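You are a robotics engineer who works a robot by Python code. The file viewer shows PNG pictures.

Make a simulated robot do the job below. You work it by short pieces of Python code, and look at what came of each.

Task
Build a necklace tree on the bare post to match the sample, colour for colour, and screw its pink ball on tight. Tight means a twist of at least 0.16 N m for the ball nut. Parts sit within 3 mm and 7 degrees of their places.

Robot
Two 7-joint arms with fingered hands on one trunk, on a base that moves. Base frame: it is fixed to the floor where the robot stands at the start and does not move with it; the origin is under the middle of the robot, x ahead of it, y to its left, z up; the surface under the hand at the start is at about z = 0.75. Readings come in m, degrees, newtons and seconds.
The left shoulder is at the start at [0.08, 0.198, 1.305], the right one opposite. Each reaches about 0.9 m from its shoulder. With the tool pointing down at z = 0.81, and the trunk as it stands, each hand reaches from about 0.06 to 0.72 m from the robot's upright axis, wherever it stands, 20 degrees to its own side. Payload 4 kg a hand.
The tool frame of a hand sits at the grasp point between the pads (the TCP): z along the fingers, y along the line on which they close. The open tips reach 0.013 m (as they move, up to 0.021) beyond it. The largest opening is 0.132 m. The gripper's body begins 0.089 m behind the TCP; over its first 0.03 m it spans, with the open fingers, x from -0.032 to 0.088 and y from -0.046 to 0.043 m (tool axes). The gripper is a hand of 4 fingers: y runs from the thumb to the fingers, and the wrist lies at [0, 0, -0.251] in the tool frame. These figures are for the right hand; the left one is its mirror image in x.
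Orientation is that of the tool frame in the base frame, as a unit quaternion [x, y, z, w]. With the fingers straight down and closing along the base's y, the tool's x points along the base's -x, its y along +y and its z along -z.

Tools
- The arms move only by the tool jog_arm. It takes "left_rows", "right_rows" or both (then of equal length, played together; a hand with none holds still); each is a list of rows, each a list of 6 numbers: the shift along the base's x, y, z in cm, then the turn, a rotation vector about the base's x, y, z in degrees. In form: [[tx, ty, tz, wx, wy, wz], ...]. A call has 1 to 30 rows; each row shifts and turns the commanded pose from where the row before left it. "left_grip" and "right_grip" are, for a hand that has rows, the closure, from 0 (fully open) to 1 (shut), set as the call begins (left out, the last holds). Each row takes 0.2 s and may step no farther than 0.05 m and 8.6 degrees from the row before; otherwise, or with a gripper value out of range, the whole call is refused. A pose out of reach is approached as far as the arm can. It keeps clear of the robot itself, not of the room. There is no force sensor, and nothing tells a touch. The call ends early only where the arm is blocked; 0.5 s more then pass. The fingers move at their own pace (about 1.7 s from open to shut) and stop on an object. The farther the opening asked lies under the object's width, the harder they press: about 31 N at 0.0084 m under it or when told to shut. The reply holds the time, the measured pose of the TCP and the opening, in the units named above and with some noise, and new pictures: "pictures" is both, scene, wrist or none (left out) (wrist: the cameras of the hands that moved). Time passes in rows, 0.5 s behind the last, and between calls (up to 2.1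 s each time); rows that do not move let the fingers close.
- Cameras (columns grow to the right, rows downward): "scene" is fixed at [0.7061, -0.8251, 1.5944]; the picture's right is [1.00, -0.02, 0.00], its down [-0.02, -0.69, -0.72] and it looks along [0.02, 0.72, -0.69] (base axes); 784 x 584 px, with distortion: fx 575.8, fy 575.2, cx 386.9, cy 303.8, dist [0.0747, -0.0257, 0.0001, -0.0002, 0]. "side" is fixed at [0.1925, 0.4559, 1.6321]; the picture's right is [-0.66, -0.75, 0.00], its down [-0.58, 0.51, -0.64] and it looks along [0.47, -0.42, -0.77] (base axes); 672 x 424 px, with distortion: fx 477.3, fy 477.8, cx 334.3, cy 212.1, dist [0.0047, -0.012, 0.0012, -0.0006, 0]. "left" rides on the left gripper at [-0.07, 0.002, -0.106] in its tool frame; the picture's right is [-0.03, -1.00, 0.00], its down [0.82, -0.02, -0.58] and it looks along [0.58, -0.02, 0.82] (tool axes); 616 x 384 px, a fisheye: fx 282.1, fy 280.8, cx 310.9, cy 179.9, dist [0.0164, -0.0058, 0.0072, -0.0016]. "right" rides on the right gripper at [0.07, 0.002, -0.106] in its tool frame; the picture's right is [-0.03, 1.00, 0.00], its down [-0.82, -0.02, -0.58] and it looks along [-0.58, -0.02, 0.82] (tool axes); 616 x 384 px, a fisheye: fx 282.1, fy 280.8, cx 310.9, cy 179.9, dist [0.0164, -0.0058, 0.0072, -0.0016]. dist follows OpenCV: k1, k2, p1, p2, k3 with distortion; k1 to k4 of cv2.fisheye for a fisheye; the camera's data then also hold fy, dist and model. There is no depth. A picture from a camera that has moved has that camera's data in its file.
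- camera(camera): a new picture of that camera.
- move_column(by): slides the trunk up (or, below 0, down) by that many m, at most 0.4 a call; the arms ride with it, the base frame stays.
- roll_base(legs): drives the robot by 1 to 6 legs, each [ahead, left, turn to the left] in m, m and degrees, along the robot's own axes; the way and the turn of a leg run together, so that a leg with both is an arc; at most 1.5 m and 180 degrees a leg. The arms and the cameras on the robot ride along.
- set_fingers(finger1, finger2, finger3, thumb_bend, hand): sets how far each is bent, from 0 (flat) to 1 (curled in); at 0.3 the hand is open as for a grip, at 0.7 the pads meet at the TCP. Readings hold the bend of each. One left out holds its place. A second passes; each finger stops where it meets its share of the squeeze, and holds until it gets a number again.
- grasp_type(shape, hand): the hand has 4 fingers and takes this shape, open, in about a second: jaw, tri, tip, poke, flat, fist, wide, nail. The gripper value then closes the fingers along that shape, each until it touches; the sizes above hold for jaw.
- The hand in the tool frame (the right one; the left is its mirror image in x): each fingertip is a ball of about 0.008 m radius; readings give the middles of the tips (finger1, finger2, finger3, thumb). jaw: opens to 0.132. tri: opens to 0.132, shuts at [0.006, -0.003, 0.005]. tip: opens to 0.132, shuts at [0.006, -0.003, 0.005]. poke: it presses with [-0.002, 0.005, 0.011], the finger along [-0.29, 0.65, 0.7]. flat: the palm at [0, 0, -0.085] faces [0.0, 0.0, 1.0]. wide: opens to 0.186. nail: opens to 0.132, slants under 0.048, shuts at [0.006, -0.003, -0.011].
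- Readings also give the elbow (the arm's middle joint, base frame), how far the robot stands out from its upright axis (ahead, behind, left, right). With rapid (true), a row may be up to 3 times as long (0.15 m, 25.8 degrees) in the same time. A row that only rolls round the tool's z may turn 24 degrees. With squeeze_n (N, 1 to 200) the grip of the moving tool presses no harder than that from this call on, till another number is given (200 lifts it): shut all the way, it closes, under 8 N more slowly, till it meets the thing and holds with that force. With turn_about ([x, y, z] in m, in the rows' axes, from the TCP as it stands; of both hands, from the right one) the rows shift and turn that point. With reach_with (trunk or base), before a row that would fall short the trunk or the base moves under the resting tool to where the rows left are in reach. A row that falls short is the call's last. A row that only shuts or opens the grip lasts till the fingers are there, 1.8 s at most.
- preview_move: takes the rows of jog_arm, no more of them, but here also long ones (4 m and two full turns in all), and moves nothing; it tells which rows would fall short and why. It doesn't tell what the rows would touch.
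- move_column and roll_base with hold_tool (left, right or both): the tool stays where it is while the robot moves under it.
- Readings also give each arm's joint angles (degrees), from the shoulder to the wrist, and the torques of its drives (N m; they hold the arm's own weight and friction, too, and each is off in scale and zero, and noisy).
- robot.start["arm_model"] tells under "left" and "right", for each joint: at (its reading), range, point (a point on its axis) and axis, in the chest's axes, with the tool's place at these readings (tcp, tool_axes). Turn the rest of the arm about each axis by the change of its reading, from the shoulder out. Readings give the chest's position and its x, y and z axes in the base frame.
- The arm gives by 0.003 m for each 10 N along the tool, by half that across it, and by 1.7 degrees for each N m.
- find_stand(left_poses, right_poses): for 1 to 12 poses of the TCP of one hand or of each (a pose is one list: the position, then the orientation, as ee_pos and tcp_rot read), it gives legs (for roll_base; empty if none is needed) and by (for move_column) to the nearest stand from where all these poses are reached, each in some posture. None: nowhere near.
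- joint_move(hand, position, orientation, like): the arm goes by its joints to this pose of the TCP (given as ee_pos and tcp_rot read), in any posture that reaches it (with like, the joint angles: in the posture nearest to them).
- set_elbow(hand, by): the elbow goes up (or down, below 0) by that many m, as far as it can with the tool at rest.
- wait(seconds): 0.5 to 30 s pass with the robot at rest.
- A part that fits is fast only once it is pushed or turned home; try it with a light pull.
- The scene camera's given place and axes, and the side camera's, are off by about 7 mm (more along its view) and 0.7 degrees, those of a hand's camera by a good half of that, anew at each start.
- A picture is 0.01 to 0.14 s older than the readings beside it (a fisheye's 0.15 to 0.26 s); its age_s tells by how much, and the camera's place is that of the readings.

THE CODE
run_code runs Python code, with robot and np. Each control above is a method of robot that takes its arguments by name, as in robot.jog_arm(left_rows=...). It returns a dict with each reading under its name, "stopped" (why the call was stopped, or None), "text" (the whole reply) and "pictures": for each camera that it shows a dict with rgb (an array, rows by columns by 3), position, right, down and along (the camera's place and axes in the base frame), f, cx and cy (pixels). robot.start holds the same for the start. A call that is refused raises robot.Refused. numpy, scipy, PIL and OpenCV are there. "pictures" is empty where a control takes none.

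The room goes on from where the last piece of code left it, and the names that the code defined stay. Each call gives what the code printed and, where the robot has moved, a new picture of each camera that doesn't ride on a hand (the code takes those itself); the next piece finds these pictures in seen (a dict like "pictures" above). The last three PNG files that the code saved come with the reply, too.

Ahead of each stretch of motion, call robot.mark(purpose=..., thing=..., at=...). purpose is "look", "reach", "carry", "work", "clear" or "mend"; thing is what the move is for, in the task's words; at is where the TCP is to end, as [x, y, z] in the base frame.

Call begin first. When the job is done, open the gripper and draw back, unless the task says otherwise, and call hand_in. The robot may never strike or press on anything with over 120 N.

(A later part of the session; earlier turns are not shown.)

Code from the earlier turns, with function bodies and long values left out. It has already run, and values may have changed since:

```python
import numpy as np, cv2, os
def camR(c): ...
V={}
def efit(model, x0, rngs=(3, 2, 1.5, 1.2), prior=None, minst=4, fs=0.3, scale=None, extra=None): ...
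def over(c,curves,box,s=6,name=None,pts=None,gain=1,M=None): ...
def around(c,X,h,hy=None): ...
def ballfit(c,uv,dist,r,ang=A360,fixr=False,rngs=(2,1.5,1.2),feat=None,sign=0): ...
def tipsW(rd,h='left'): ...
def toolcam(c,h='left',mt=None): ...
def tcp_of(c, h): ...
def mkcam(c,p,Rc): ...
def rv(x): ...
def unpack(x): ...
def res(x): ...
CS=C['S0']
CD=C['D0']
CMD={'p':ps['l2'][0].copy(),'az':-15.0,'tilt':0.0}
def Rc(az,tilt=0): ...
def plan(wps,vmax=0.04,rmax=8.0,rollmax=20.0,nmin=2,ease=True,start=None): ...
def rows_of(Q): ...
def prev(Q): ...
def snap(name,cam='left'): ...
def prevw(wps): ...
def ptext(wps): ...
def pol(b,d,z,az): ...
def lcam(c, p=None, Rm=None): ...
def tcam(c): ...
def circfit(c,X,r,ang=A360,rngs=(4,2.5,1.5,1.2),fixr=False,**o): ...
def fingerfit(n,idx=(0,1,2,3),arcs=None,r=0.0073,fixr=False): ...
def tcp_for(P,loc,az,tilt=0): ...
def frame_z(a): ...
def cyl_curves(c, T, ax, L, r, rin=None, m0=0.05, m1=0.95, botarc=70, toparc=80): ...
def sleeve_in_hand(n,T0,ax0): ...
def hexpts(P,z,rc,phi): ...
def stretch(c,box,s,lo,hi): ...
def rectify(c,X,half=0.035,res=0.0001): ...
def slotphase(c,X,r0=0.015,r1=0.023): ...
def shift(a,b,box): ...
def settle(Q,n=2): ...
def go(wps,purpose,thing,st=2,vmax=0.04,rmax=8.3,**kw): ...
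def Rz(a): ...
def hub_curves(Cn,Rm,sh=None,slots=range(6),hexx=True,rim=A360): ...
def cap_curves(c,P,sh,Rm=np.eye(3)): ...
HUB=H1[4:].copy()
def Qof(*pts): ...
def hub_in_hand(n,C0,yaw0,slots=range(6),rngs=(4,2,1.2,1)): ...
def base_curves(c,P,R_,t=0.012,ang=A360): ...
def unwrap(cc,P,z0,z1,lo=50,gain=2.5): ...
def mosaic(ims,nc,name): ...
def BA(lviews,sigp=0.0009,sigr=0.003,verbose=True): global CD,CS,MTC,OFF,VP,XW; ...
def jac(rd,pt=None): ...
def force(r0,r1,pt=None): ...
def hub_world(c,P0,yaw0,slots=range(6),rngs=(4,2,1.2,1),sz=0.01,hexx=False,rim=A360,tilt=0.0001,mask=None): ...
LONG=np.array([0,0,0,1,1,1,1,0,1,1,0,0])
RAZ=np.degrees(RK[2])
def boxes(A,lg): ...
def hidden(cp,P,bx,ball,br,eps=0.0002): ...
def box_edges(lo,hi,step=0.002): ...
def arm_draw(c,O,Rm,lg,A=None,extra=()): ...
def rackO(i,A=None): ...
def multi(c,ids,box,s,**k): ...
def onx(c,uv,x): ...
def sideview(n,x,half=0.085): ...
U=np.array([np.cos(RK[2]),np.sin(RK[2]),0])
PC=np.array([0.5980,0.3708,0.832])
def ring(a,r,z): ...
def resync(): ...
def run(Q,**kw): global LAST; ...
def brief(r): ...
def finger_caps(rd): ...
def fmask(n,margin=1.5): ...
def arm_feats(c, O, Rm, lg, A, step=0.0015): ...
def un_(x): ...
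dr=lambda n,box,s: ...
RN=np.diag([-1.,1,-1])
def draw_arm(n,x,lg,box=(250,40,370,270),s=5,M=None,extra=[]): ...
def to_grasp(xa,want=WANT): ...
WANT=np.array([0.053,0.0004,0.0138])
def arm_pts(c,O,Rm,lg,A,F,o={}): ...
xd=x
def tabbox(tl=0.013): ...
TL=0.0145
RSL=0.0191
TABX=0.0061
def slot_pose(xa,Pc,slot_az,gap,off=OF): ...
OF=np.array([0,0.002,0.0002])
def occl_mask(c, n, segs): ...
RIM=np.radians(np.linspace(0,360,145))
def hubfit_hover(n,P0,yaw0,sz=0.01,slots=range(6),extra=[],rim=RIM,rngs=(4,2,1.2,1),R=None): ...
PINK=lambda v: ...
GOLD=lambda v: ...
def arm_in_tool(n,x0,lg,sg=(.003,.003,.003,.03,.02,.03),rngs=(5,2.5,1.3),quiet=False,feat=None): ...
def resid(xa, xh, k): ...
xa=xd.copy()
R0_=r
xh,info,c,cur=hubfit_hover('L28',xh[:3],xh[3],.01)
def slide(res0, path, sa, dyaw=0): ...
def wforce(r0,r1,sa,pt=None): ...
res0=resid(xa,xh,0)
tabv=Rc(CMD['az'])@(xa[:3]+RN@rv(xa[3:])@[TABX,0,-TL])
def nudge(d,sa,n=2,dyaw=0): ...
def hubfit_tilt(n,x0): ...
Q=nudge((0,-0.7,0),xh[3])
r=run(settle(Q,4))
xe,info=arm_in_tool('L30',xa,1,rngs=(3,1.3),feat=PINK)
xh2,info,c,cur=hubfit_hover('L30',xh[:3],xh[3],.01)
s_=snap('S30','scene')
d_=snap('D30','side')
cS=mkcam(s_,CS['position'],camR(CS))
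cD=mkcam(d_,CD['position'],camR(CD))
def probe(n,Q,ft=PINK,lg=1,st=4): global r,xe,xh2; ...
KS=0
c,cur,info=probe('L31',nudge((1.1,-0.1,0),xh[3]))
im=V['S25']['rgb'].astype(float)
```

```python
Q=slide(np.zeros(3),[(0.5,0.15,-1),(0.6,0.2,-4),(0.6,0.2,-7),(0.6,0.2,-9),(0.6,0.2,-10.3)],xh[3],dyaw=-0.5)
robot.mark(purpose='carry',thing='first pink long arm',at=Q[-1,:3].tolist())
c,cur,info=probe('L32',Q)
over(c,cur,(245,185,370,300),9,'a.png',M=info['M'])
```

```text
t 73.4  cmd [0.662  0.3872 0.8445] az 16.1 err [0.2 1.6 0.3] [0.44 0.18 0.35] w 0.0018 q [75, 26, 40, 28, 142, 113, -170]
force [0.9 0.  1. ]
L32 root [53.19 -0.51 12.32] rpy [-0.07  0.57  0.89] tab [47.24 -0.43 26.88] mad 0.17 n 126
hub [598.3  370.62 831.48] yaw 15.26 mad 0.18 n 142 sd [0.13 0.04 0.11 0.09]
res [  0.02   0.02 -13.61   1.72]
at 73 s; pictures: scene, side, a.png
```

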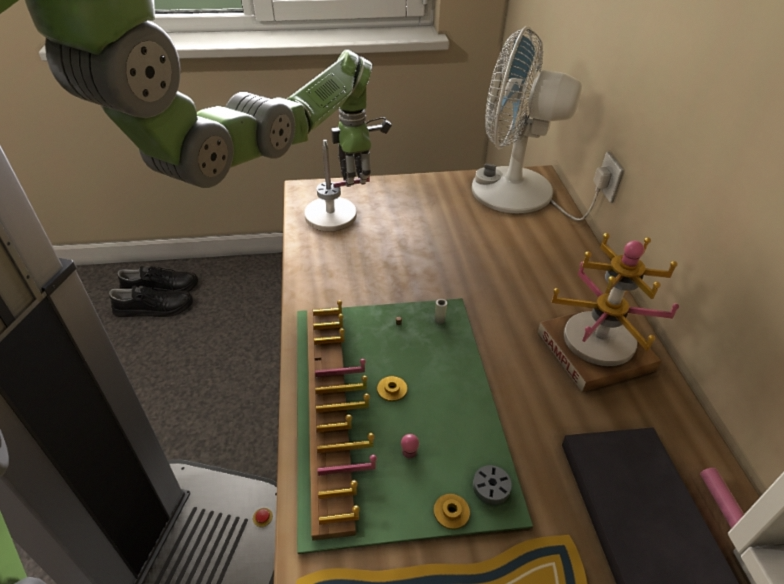

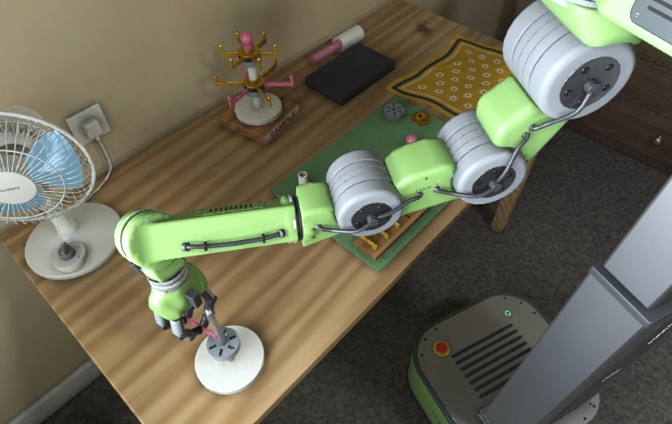

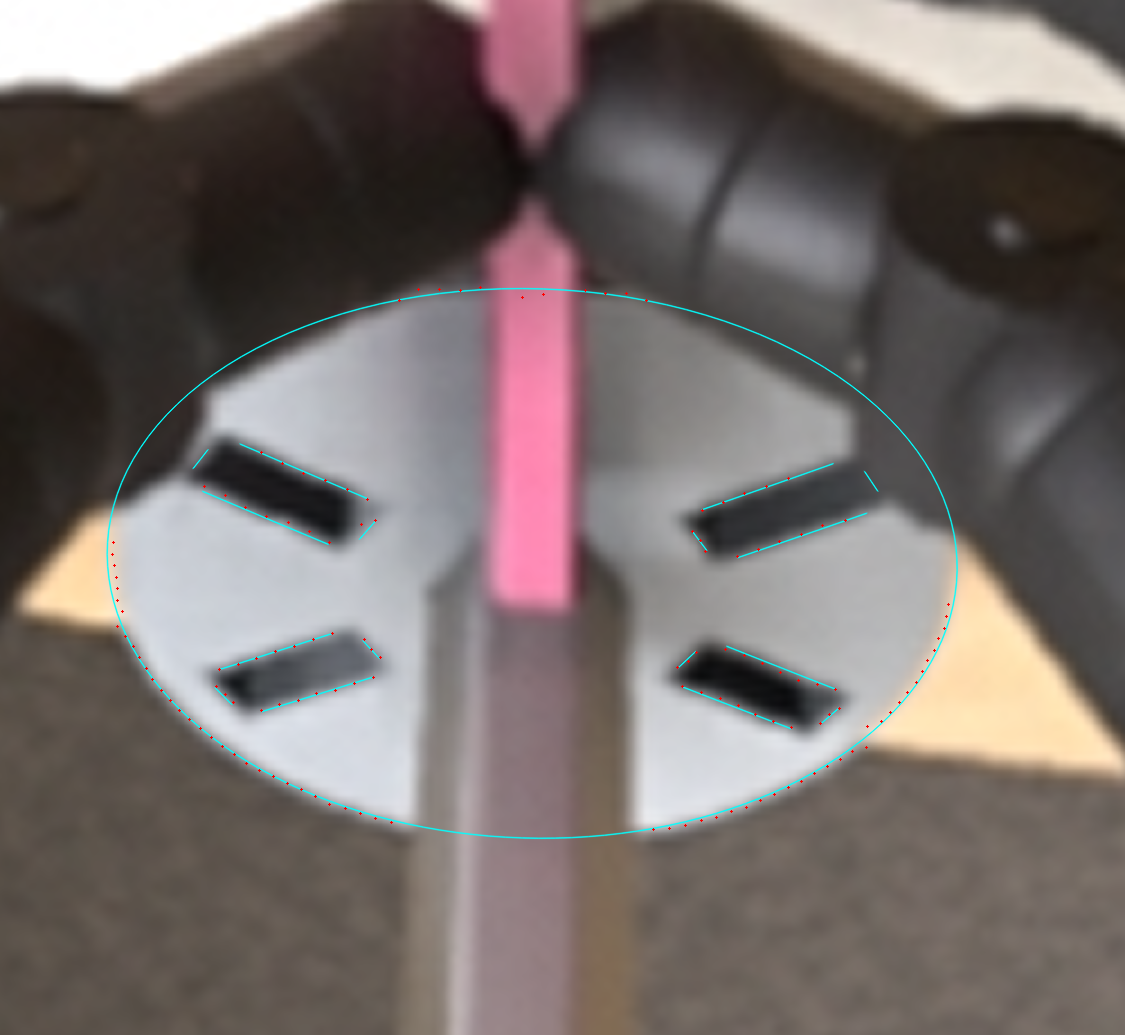

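```python
Q=nudge((0.1,0,-1.8),xh[3],n=2)
robot.mark(purpose='work',thing='first pink long arm',at=Q[-1,:3].tolist())
c,cur,info=probe('L33',Q); xt=hubfit_tilt('L33',xh2); print(resid(xe,xt,0)); xt=hubfit_tilt('L32',xh2); xt=hubfit_tilt('L31',xh2)
```

```text
t 74.7  cmd [0.6621 0.3872 0.8427] az 16.1 err [0.9 1.3 1.7] [0.42 0.29 0.35] w 0.0018 q [74, 26, 39, 27, 142, 113, -170]
force [2.  0.5 2.7]
L33 root [53.44 -0.33 11.85] rpy [0.28 1.32 0.78] tab [47.68 -0.18 26.49] mad 0.15 n 125
hub [601.02 371.63 833.25] yaw 15.83 mad 0.39 n 130 sd [0.17 0.06 0.14 0.12]
res [ -3.21  -0.15 -16.8    1.03]
tilt fit [597.39 370.63 830.11] 15.1 [0.15 2.61] 0.12
[  0.56   0.07 -13.65   1.77]
tilt fit [597.19 370.31 830.5 ] 15.15 [-0.09  0.95] 0.14
tilt fit [597.01 370.2  831.13] 15.7 [-0.2   0.33] 0.14
at 75 s; pictures: scene, side
```

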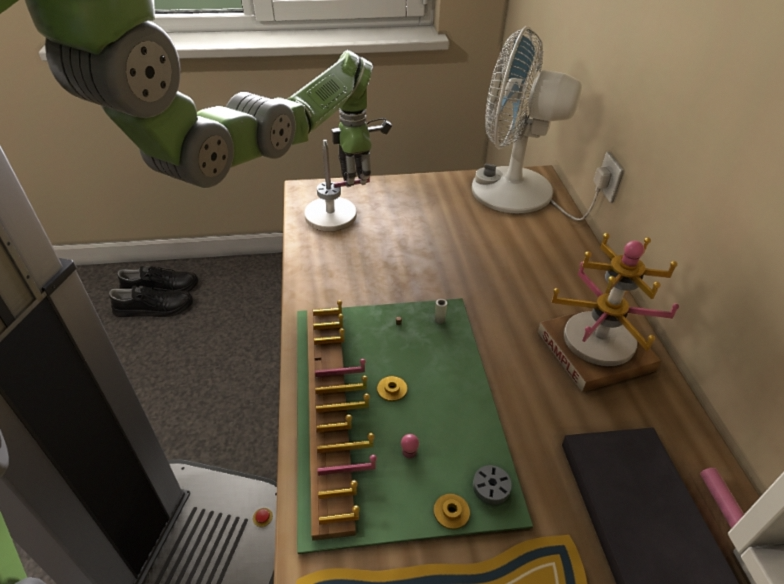

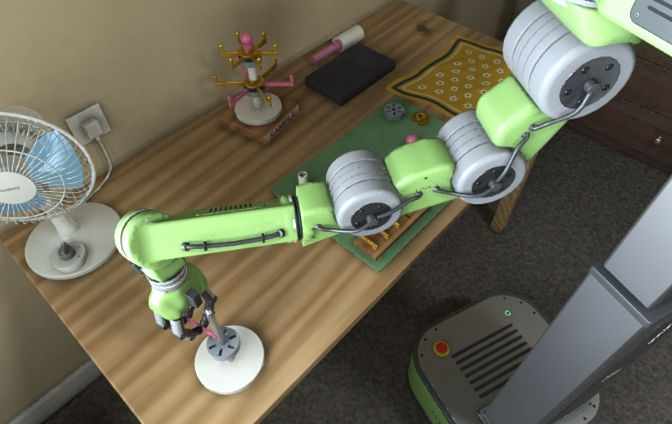

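```python
HUB=HUB*0.9925; TL=0.0152
g=CMD['p'].copy()
robot.mark(purpose='clear',thing='first pink long arm',at=(g+[0,0,0.04]).tolist())
Q=np.vstack([Qof(g+[0,0,.0008],g+[0,0,.0012],g+[0,0,.0012]),plan([(g[0]+0.004,g[1],g[2]+0.042)],vmax=0.015,start=dict(CMD,p=g+[0,0,.0012]))[1:]])
r=run(settle(Q,3),left_grip=0.894)
p=snap('L34'); xt=hubfit_tilt('L34',np.r_[597.9e-3,370.5e-3,0.8322,15.5])
Rm=Rc(CMD['az']); x0=np.r_[Rm.T@(xt[:3]+Rz(xt[3])@[0.013,0,0.001]-CMD['p']-OF),0,0.03,0]
xf,info=arm_in_tool('L34',x0,1,sg=(.002,.002,.002,.03,.05,.03),rngs=(8,4,2,1.3),feat=PINK)
print('root rel hub',(Rz(xt[3]).T@(CMD['p']+OF+Rm@xf[:3]-xt[:3])*1e3).round(2))
c=lcam(p,CMD['p']+OF,Rm)
over(c,hub_curves(xt[:3],rv(Rz(CMD['az'])@[xt[4],xt[5],0])@Rz(xt[3]))+arm_draw(c,CMD['p']+OF+Rm@xf[:3],Rm@RN@rv(xf[3:]),1),(230,40,390,250),5,'a.png')
```

```text
t 77.9  cmd [0.6661 0.3872 0.8847] az 16.1 err [1.1 2.6 0.1] [0.21 0.15 0.01] w 0.0149 q [74, 25, 49, 21, 140, 117, -173]
tilt fit [598.23 370.68 832.58] 15.52 [0.19 2.99] 0.14
L34 root [56.84  0.85 50.92] rpy [-0.51  8.34 -0.37] tab [53.01  0.68 66.84] mad 0.20 n 147
root rel hub [13.52 -0.03  1.45]
at 78 s; pictures: scene, side, a.png
```

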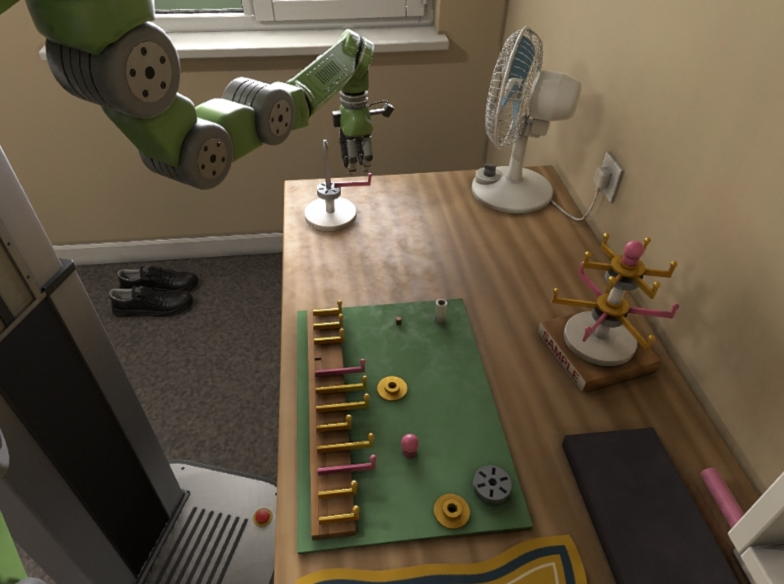

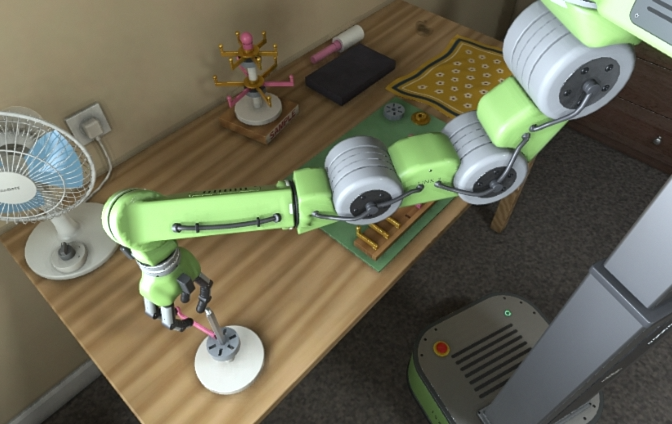

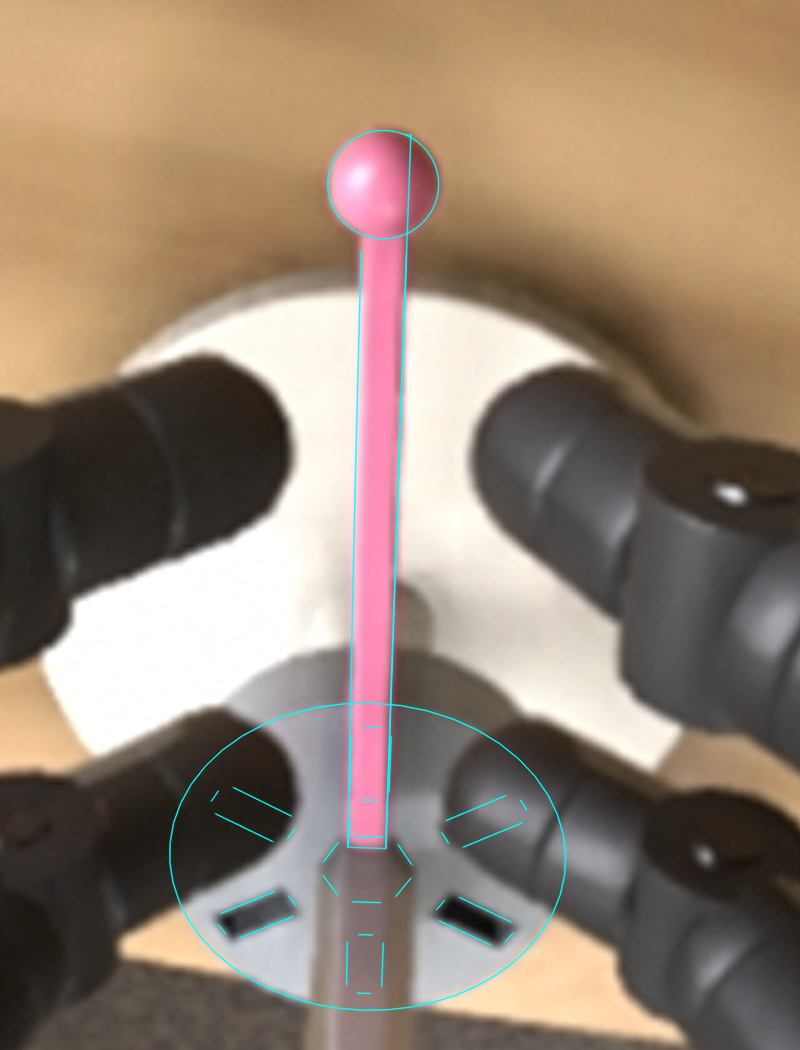

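```python
OF=np.array([0,0.002,0.0002]); OFR=np.array([0.0003,0.003,0.0002])
PC=np.array([0.5981,0.3706,0.8323]); HY=15.5
def rack_hover(i): return rackO(i)+0.053*U-OFR+[0,0,0.0138+0.036]
def look_rack(n,i,ft=None,dz=0.036):
    p=snap(n); x,info=arm_in_tool(n,np.r_[WANT+[0,0,dz],0,0,np.radians(RAZ-0.3-CMD['az'])],LONG[i],sg=(.002,.002,.0007,.01,.004,.01),feat=ft); return x,info
h=rack_hover(5)
r=go([(0.715,0.33,0.895,14),(0.755,0.10,0.875,10),(0.735,-0.12,0.845,6),(*h,RAZ-0.3)],'reach','first gold long arm',st=4,vmax=0.045)
xa,info=look_rack('G1',5); xa2,info2=look_rack('G1',5,GOLD)
mosaic([draw_arm('G1',xa,1,(260,50,360,230),6,info['M']),draw_arm('G1',xa2,1,(260,50,360,230),6,info2['M'])],2,'a.png')
```

```text
21 rows t 83.0  cmd [ 0.6505 -0.1981  0.8259] az 4.8 err [-1.4  1.8  0.3] [ 0.35 -0.1  -0.23] w 0.0149 q [-8, -46, 70, 78, 134, 128, -108]
G1 root [52.18 -0.85 50.85] rpy [ 0.   -0.21  0.52] tab [46.02 -0.79 66.02] mad 0.18 n 153
G1 root [52.23 -0.21 50.64] rpy [-0.13  0.05  0.08] tab [46.14 -0.23 65.84] mad 0.31 n 150
at 83 s; pictures: scene, side, a.png
```

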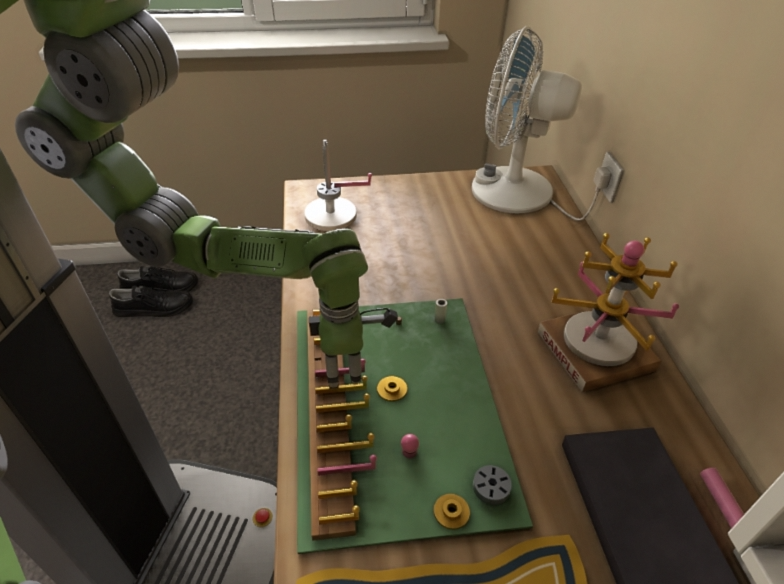

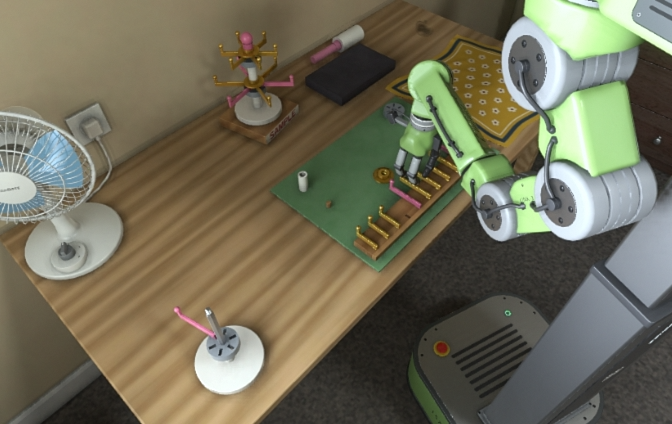

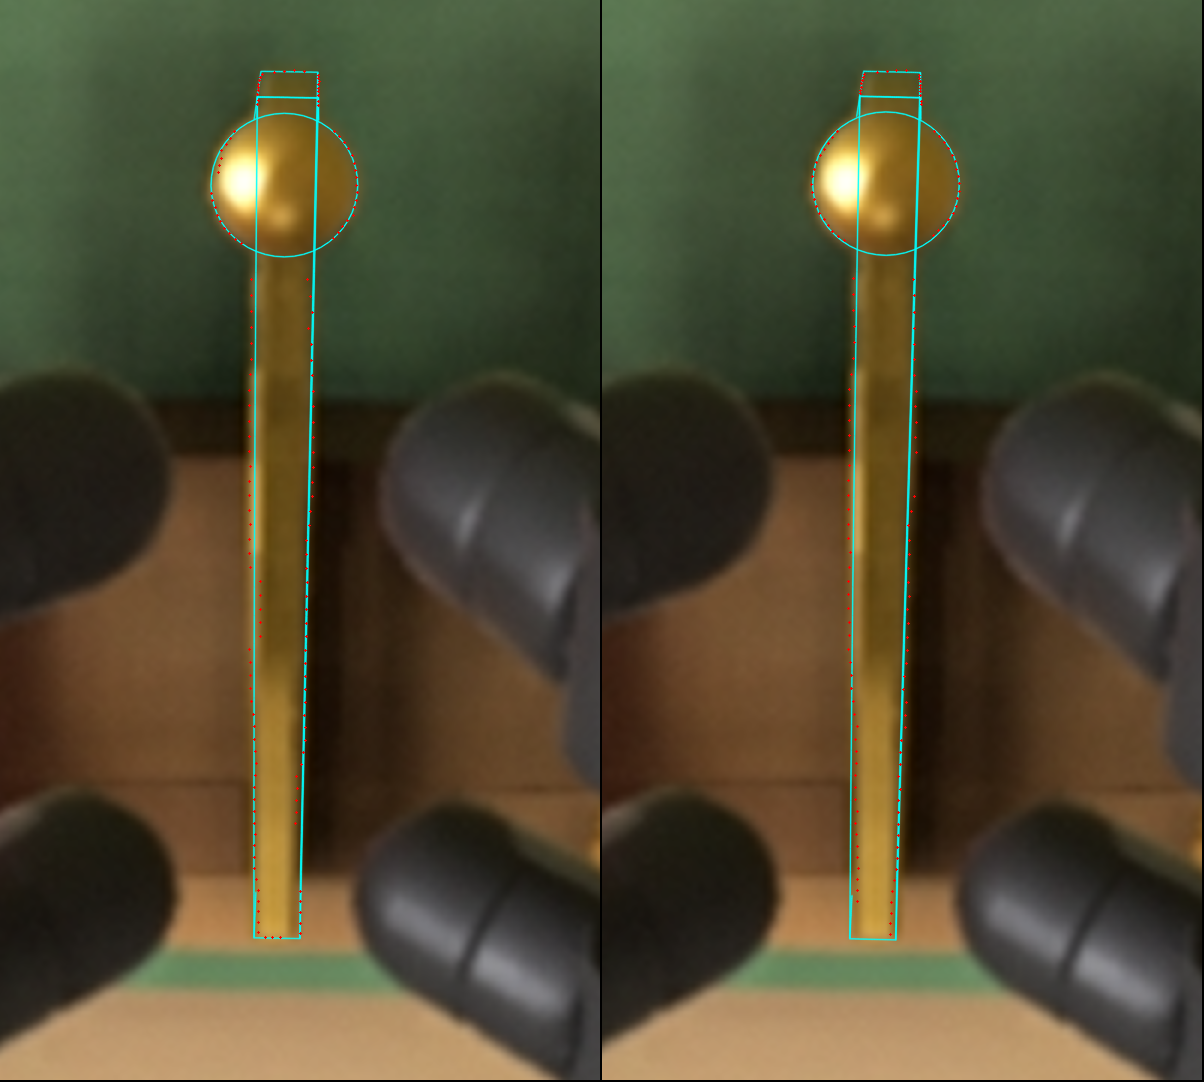

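```python
def pick(xa,thing,n,lg,want=None,lift=0.045,sq=20):
    w=to_grasp(xa,np.array([0.053,0.0001,0.0136]) if want is None else want)
    go([(w[0],w[1],w[2]+0.02,w[3]),w],'reach',thing,vmax=0.012,st=2)
    g=CMD['p'].copy(); r=run(Qof(g,g),left_grip=1.0,squeeze_n=sq)
    r=go([(g[0],g[1],g[2]+lift)],'carry',thing,vmax=0.012,st=2); print(r['left_fingertips'])
    return snap(n)
xa[1]=-0.0005; xa[5]=np.radians(0.7-0.3)*0+0.0
pick(xa,'first gold long arm','G2',1)
XH0=np.array([0.053,-0.0003,0.0123,-0.005,0.002,0.0133])
YEL=lambda v:((v[...,1]-v[...,2])-0.45*(v[...,0]-v[...,2]))*3
out=[]
for ft in(None,GOLD,YEL):
    x,info=arm_in_tool('G2',XH0,1,sg=(.002,.0005,.002,.02,.01,.005),rngs=(4,2,1.3),feat=ft); out.append(draw_arm('G2',x,1,(275,65,335,265),5,info['M']))
out.append(draw_arm('L25',xd,1,(275,65,335,265),5))
mosaic(out,4,'a.png')
```

```text
8 rows t 84.7  cmd [ 0.6514 -0.1987  0.7887] az 4.8 err [0.5 1.9 0.4] [ 0.35 -0.1  -0.23] w 0.0149 q [-8, -42, 63, 76, 139, 120, -104]
t 86.1  cmd [ 0.6514 -0.1987  0.7887] az 4.8 err [0.3 1.9 0.2] [ 0.35 -0.1  -0.23] w 0.0029 q [-8, -42, 63, 76, 139, 120, -104]
8 rows t 87.8  cmd [ 0.6514 -0.1987  0.8337] az 4.8 err [ 0.2  2.9 -1.8] [ 0.35 -0.1  -0.23] w 0.0028 q [-8, -46, 71, 78, 133, 129, -109]
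[[-0.0175, 0.0071, 0.0048], [0.0181, 0.007, 0.0053], [0.0181, -0.0085, 0.0035], [-0.0173, -0.0074, 0.004]]
G2 root [53.13  0.   11.82] rpy [-0.61  0.11 -0.67] tab [47.06 -0.23 27.03] mad 0.18 n 118
G2 root [54.66 -0.09 12.94] rpy [-0.59  1.21 -0.63] tab [48.89 -0.31 28.26] mad 0.12 n 106
G2 root [53.46  0.12 11.95] rpy [ 0.6   0.96 -0.33] tab [47.61  0.25 27.25] mad 0.24 n 84
at 88 s; pictures: scene, side, a.png
```

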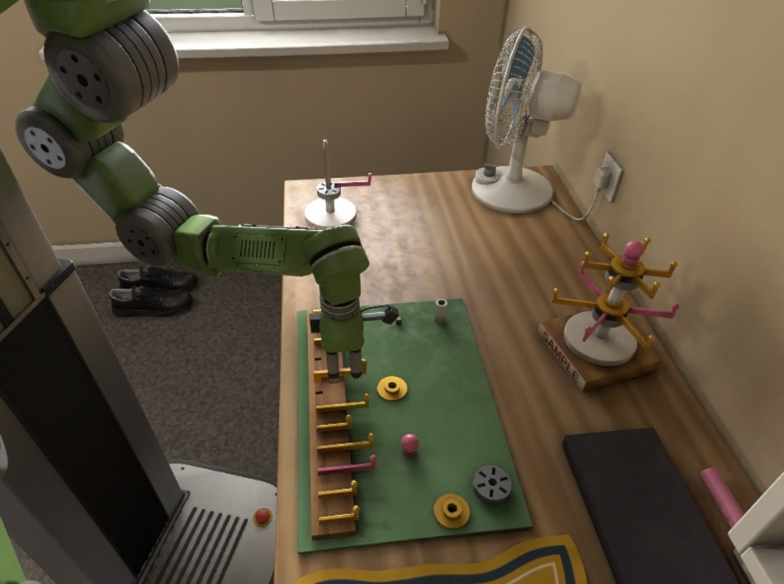

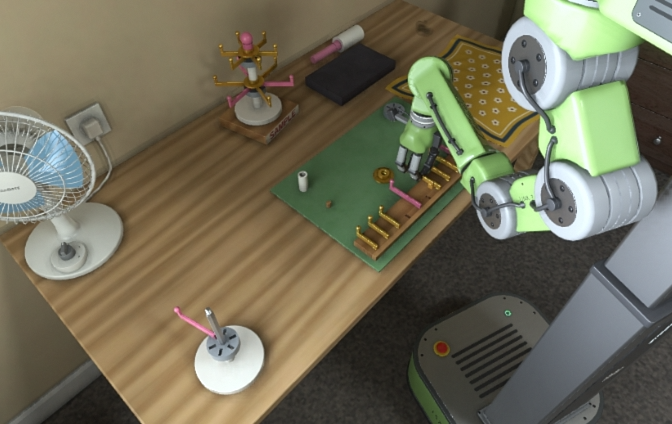

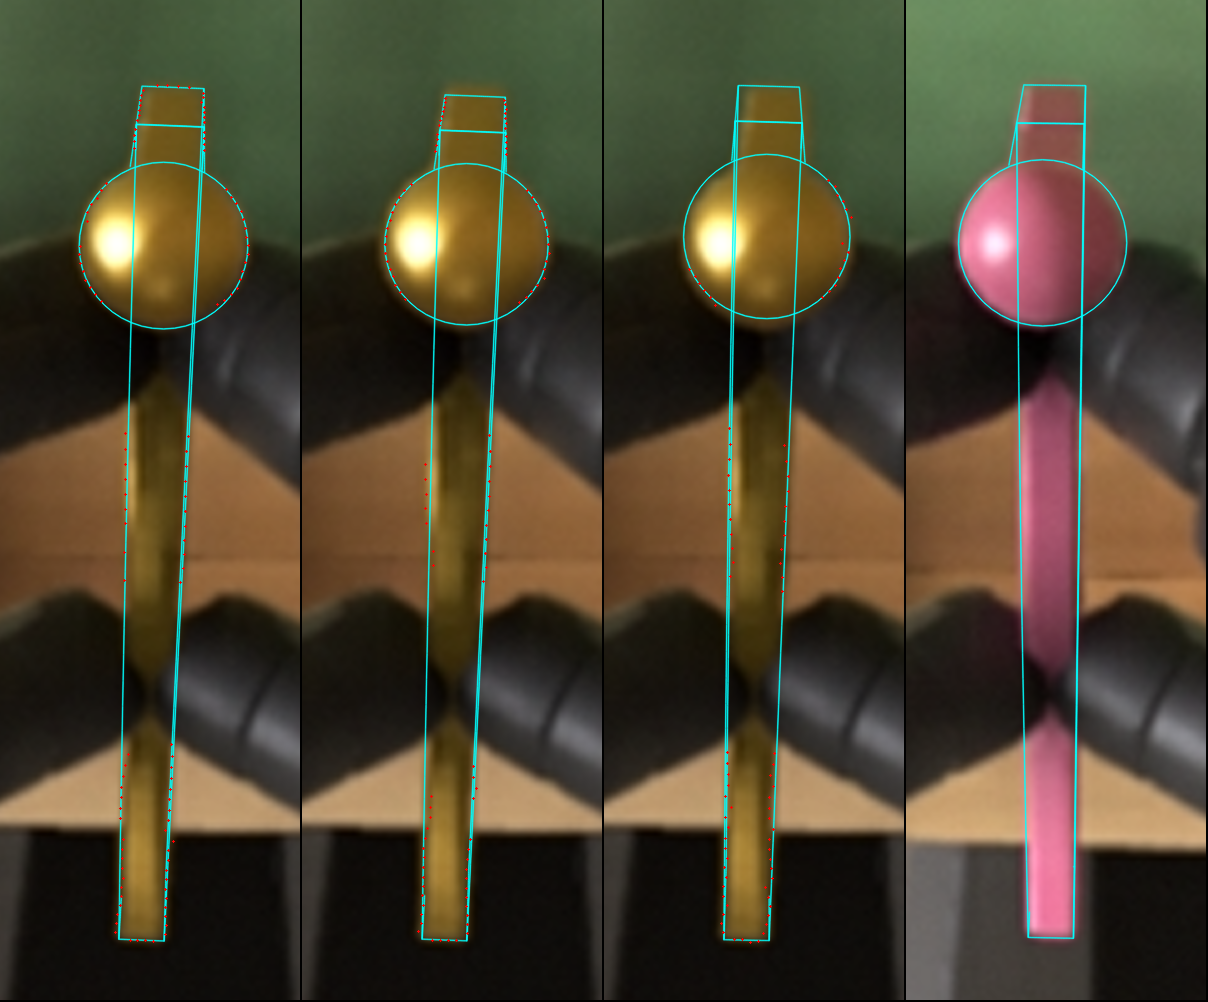

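```python
xa,info=arm_in_tool('G2',XH0*[1,1,1,1,1,0],1,sg=(.002,.001,.002,.02,.01,.02),rngs=(4,2,1.3))
KS=3; OFP=np.array([0,0.002,0.0002])
w=slot_pose(xa,PC,HY+60*KS,0.005); g=CMD['p']
r=go([(0.685,-0.19,0.856,18),(0.735,-0.07,0.88,60),(0.70,0.14,0.905,115),(*ring(258,0.125,0.908),168),(*ring(212,0.083,0.89),192),w],'carry','first gold long arm',st=4,vmax=0.045)
R0_=r; tabv=Rc(CMD['az'])@(xa[:3]+RN@rv(xa[3:])@[TABX,0,-TL])
def placed_segs(P,yaw,ks,lg=1):
    out=[]
    for k in ks:
        Z=Rz(yaw+60*k); L=0.09 if lg else 0.057
        out+=[(P+Z@[0.0145,0,z],P+Z@[0.013+L,0,z-0.006],0.0042) for z in(0.003,0.007,0.011)]
    return out
def held_segs(cm,xa):
    Rm=Rc(cm['az']); O=cm['p']+OF+Rm@xa[:3]; RA=Rm@RN@rv(xa[3:])
    return [(O+RA@[0.002,0,0.009],O+RA@[0.055,0,0.009],0.003)]
def hubfit(n,x0,filled,xa=None,lg=1,sg=(.003,.003,.003,2,.02,.02),rngs=(4,2,1.2),quiet=False,post=0.12):
    cm=V[n]['cmd']; c=lcam(V[n],cm['p']+OF,Rc(cm['az'])); x0=np.array(x0,float); x=x0.copy()
    f=lambda x:hub_curves(x[:3],rv([x[4],x[5],0])@Rz(x[3]),slots=[k for k in range(6) if k not in filled and k!=KS],hexx=False,rim=RIM)
    for rg in (rngs,(1.2,1)):
        mk=occl_mask(c,n,[(x[:3],x[:3]+[0,0,post],0.007)]+placed_segs(x[:3],x[3],filled,lg)+(held_segs(cm,xa) if xa is not None else []))
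        x,info=efit(lambda x:[(c,k,{'mask':mk}) for k in f(x)],x,rngs=rg,prior=(x0,np.array(sg)),scale=[1e-3]*3+[1,.02,.02])
    cov=np.linalg.inv(info['J'].T@info['J'])*0.2**2
    if not quiet: print('hub',(x[:3]*1e3).round(2),'yaw %.2f'%x[3],'tilt',np.degrees(x[4:]).round(2),'mad %.2f'%info['mad'],'n',info['n'],'sd',(np.sqrt(np.diag(cov))*[1e3,1e3,1e3,1,57,57]).round(2))
    return x,info,c,f(x)
def resid(xa,xh,k):
    sa=xh[3]+60*k; sa+=360*round((CMD['az']-sa)/360); tab=CMD['p']+OF+Rc(CMD['az'])@(xa[:3]+RN@rv(xa[3:])@[TABX,0,-TL])
    Rh=rv([xh[4],xh[5],0])@Rz(sa); d=Rz(sa).T@(tab-xh[:3]-Rh@[RSL,0,0]); return np.r_[d*1e3,CMD['az']+np.degrees(xa[5])-sa].round(2)
FILLED=[0]
tl=np.radians(2.7); p=snap('G3')
xh,info,c,cur=hubfit('G3',np.r_[PC,HY,-tl*np.sin(np.radians(HY)),tl*np.cos(np.radians(HY))],FILLED,xa); print('res',resid(xa,xh,KS))
xe,i2=arm_in_tool('G3',xa,1,rngs=(2,1.3)); xe,i2=arm_in_tool('G3',xa,1,rngs=(2,1.3),feat=GOLD)
mosaic([over(c,cur,(250,195,365,285),10,M=info['M']),draw_arm('G3',xa,1,(275,70,335,260),5)],2,'a.png')
```

```text
G2 root [53.14  0.04 11.82] rpy [-0.64  0.11 -0.7 ] tab [47.07 -0.21 27.03] mad 0.17 n 118
30 rows t 94.5  cmd [0.5348 0.3509 0.8641] az 196.2 err [ 0.6  2.4 -1.1] [-0.03  0.23  0.01] w 0.0029 q [86, 2, 49, 56, 128, 136, -16]
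hub [598.34 369.64 833.31] yaw 15.48 tilt [-0.6   2.94] mad 0.11 n 86 sd [0.29 0.11 0.3  0.24 0.16 0.21]
res [-0.44 -1.63  3.01  0.02]
G3 root [54.78 -0.54 13.02] rpy [-1.19  0.91 -0.41] tab [48.92 -0.9  28.31] mad 0.18 n 106
G3 root [54.08 -0.58 12.57] rpy [-1.46  0.56 -0.52] tab [48.14 -1.02 27.82] mad 0.17 n 104
at 95 s; pictures: scene, side, a.png
```

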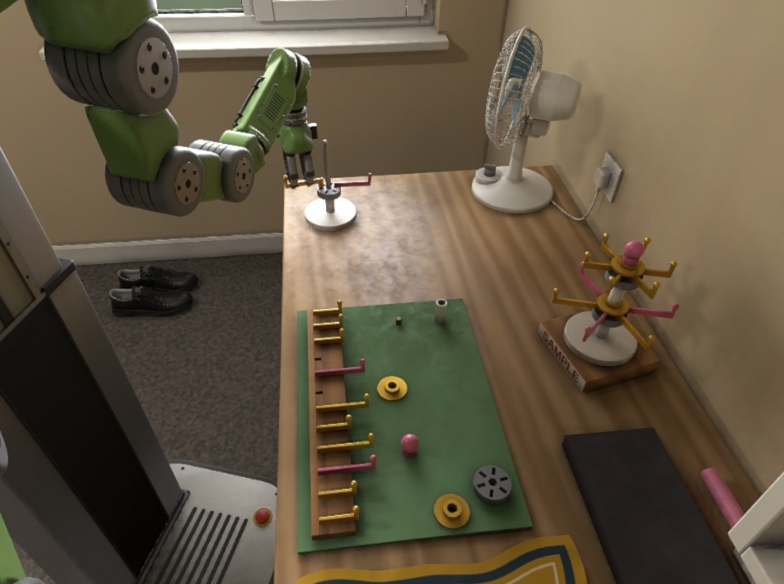

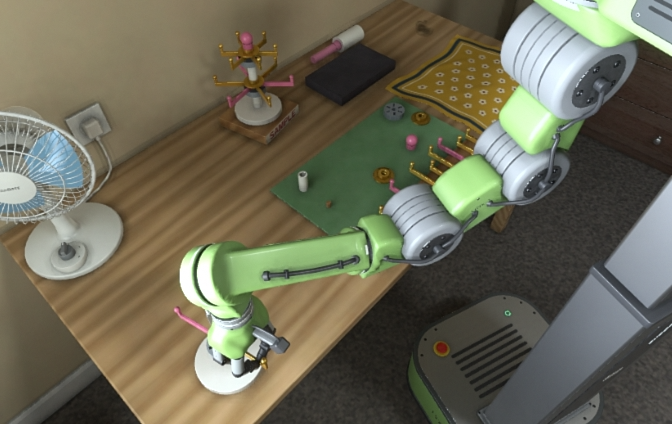

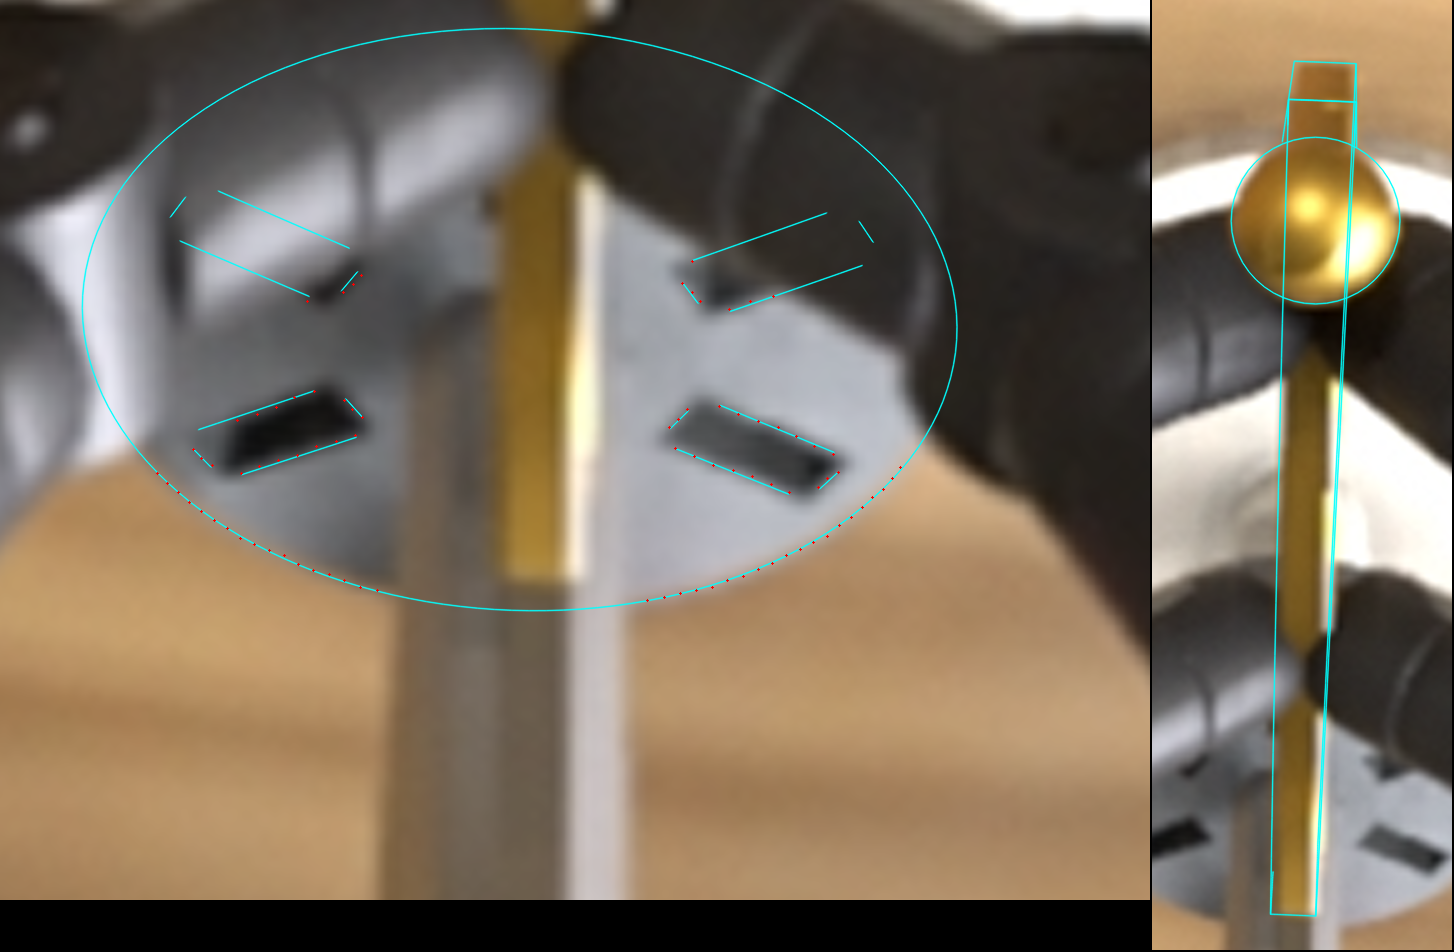

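```python
xa[1]-=0.0001
def probe(n,Q,lg=1,st=4,ft=None,arm=True):
    global xe,xh2,r
    r=run(settle(Q,st)); F=wforce(R0_,r,xh[3]+60*KS,tabv); print('force',F,'dz read %.1f'%((r['left_ee_pos'][2]-CMD['p'][2]-(R0_['left_ee_pos'][2]-Z0))*1e3))
    p=snap(n); xe=xa
    if arm: xe,info=arm_in_tool(n,xa,lg,rngs=(3,1.3),feat=ft)
    xh2,info,c,cur=hubfit(n,xh,FILLED,xa,lg,post=POSTH); print('res',resid(xa,xh2,KS)); return c,cur,info,F
POSTH=0.12; Z0=CMD['p'][2]
res0=resid(xa,xh,KS); sa=xh[3]+60*KS
Q=slide(res0,[(0.0,-0.6,2.6),(0.1,-0.1,1.8),(0.1,-0.1,0.5),(0.1,-0.1,-1.5),(0.1,-0.1,-3.5)],sa)
robot.mark(purpose='carry',thing='first gold long arm',at=Q[-1,:3].tolist())
c,cur,info,F=probe('G4',Q)
```

```text
t 96.4  cmd [0.5347 0.3492 0.8576] az 196.2 err [-0.6  2.1 -0.5] [-0.15  0.21  0.01] w 0.0029 q [86, 2, 48, 56, 129, 135, -16]
force [-0.7  0.   0.5] dz read 0.6
G4 root [54.98 -0.45 13.15] rpy [-1.06  1.01 -0.44] tab [49.15 -0.77 28.45] mad 0.24 n 113
hub [599.42 370.11 833.26] yaw 15.80 tilt [-0.37  3.13] mad 0.10 n 110 sd [0.2  0.07 0.18 0.16 0.12 0.13]
res [ 1.27 -0.05 -3.49 -0.3 ]
at 96 s; pictures: scene, side
```

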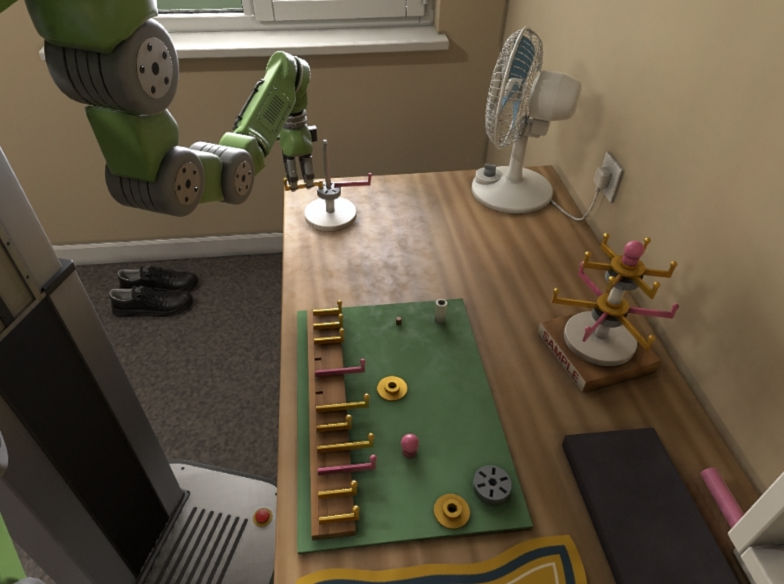

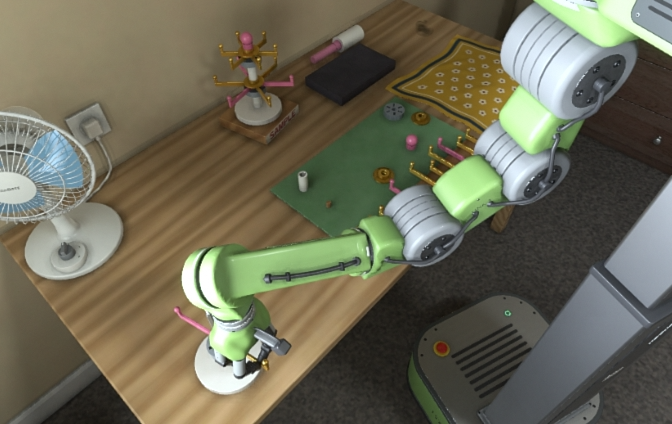

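```python
Q=slide(np.zeros(3),[(-0.3,0,-1.5),(-0.4,0,-4.5),(-0.4,0,-8),(-0.4,0,-11),(-0.4,0,-12.6)],sa)
robot.mark(purpose='work',thing='first gold long arm',at=Q[-1,:3].tolist())
c,cur,info,F=probe('G5',Q)
over(c,cur,(245,185,370,300),7,'a.png',M=info['M'])
```

```text
t 98.3  cmd [0.5351 0.3493 0.845 ] az 196.2 err [-1.1  1.1 -0.4] [-0.15  0.21  0.01] w 0.0029 q [86, 3, 46, 57, 131, 133, -14]
force [-0.   0.1  0.8] dz read 0.7
G5 root [54.7  -0.47 12.81] rpy [-1.16  1.   -0.45] tab [48.87 -0.82 28.11] mad 0.21 n 115
hub [599.07 370.16 832.08] yaw 15.86 tilt [ 0.11 -0.01] mad 0.13 n 137 sd [0.14 0.05 0.12 0.13 0.11 0.1 ]
res [  0.52   0.08 -13.86  -0.36]
at 98 s; pictures: scene, side, a.png
```

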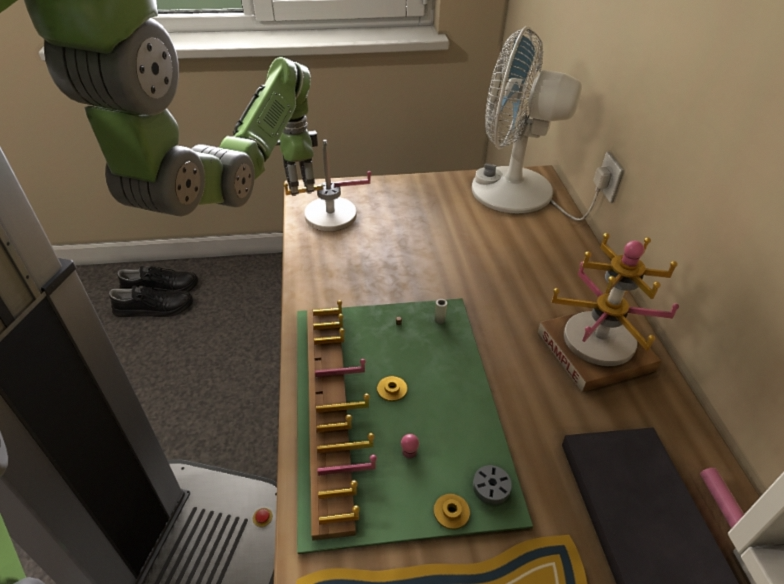

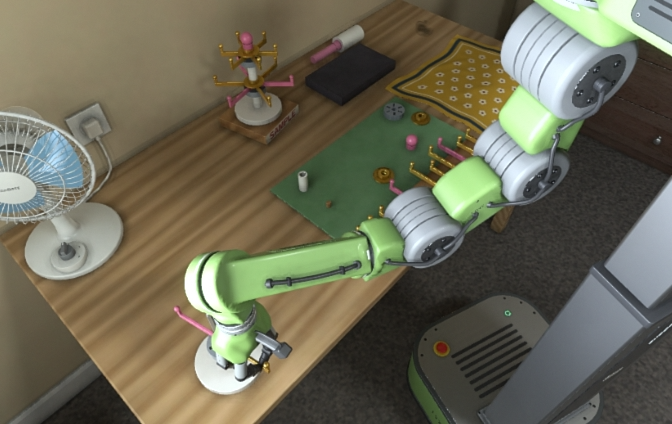

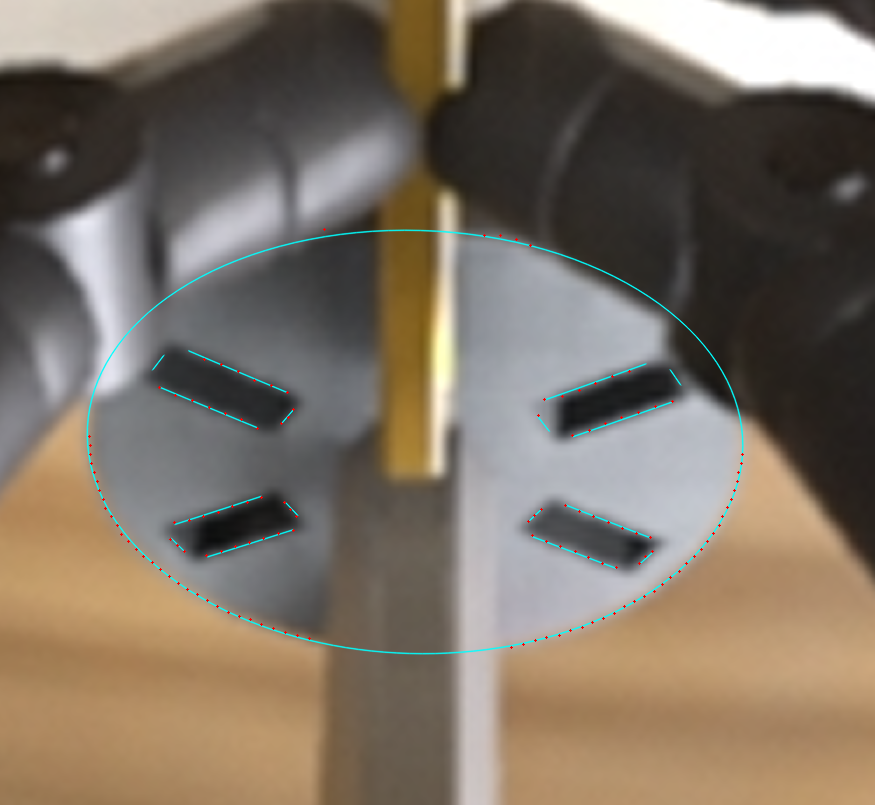

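```python
def release(thing,up=0.047,out=0.006):
    g=CMD['p'].copy(); e=g+[0,0,up]+Rz(CMD['az'])@[out,0,0]
    robot.mark(purpose='clear',thing=thing,at=e.round(4).tolist())
    Q=np.vstack([Qof(g+[0,0,.0003],g+[0,0,.0004]),plan([tuple(e)],vmax=0.016,start=dict(CMD,p=g+[0,0,.0004]))[1:]])
    return run(Q,left_grip=0.894)
HY=xh2[3]
release('first gold long arm'); p=snap('G6'); im1=over(tcam(p),[],(200,0,420,260),3)
h=rack_hover(6)
r=go([(*ring(240,0.11,0.897),175),(0.68,0.15,0.89,120),(0.735,-0.08,0.86,55),(0.70,-0.21,0.835,15),(*h,RAZ-0.3)],'reach','second gold long arm',st=4,vmax=0.045)
xa,info=look_rack('G7',6)
mosaic([im1,draw_arm('G7',xa,1,(260,50,360,230),4,info['M'])],2,'a.png')
```

```text
t 101.0  cmd [0.5294 0.3476 0.892 ] az 196.2 err [1.1 3.2 0.6] [-0.15  0.21  0.01] w 0.0143 q [86, 0, 55, 55, 124, 143, -22]
30 rows t 108.0  cmd [ 0.654  -0.2374  0.8259] az 4.8 err [-0.7  2.3  0.5] [0.46 0.02 0.34] w 0.0143 q [-14, -44, 75, 70, 136, 125, -100]
G7 root [52.69 -1.06 50.51] rpy [-0.34  0.1   0.15] tab [46.62 -1.14 65.72] mad 0.21 n 141
at 108 s; pictures: scene, side, a.png
```

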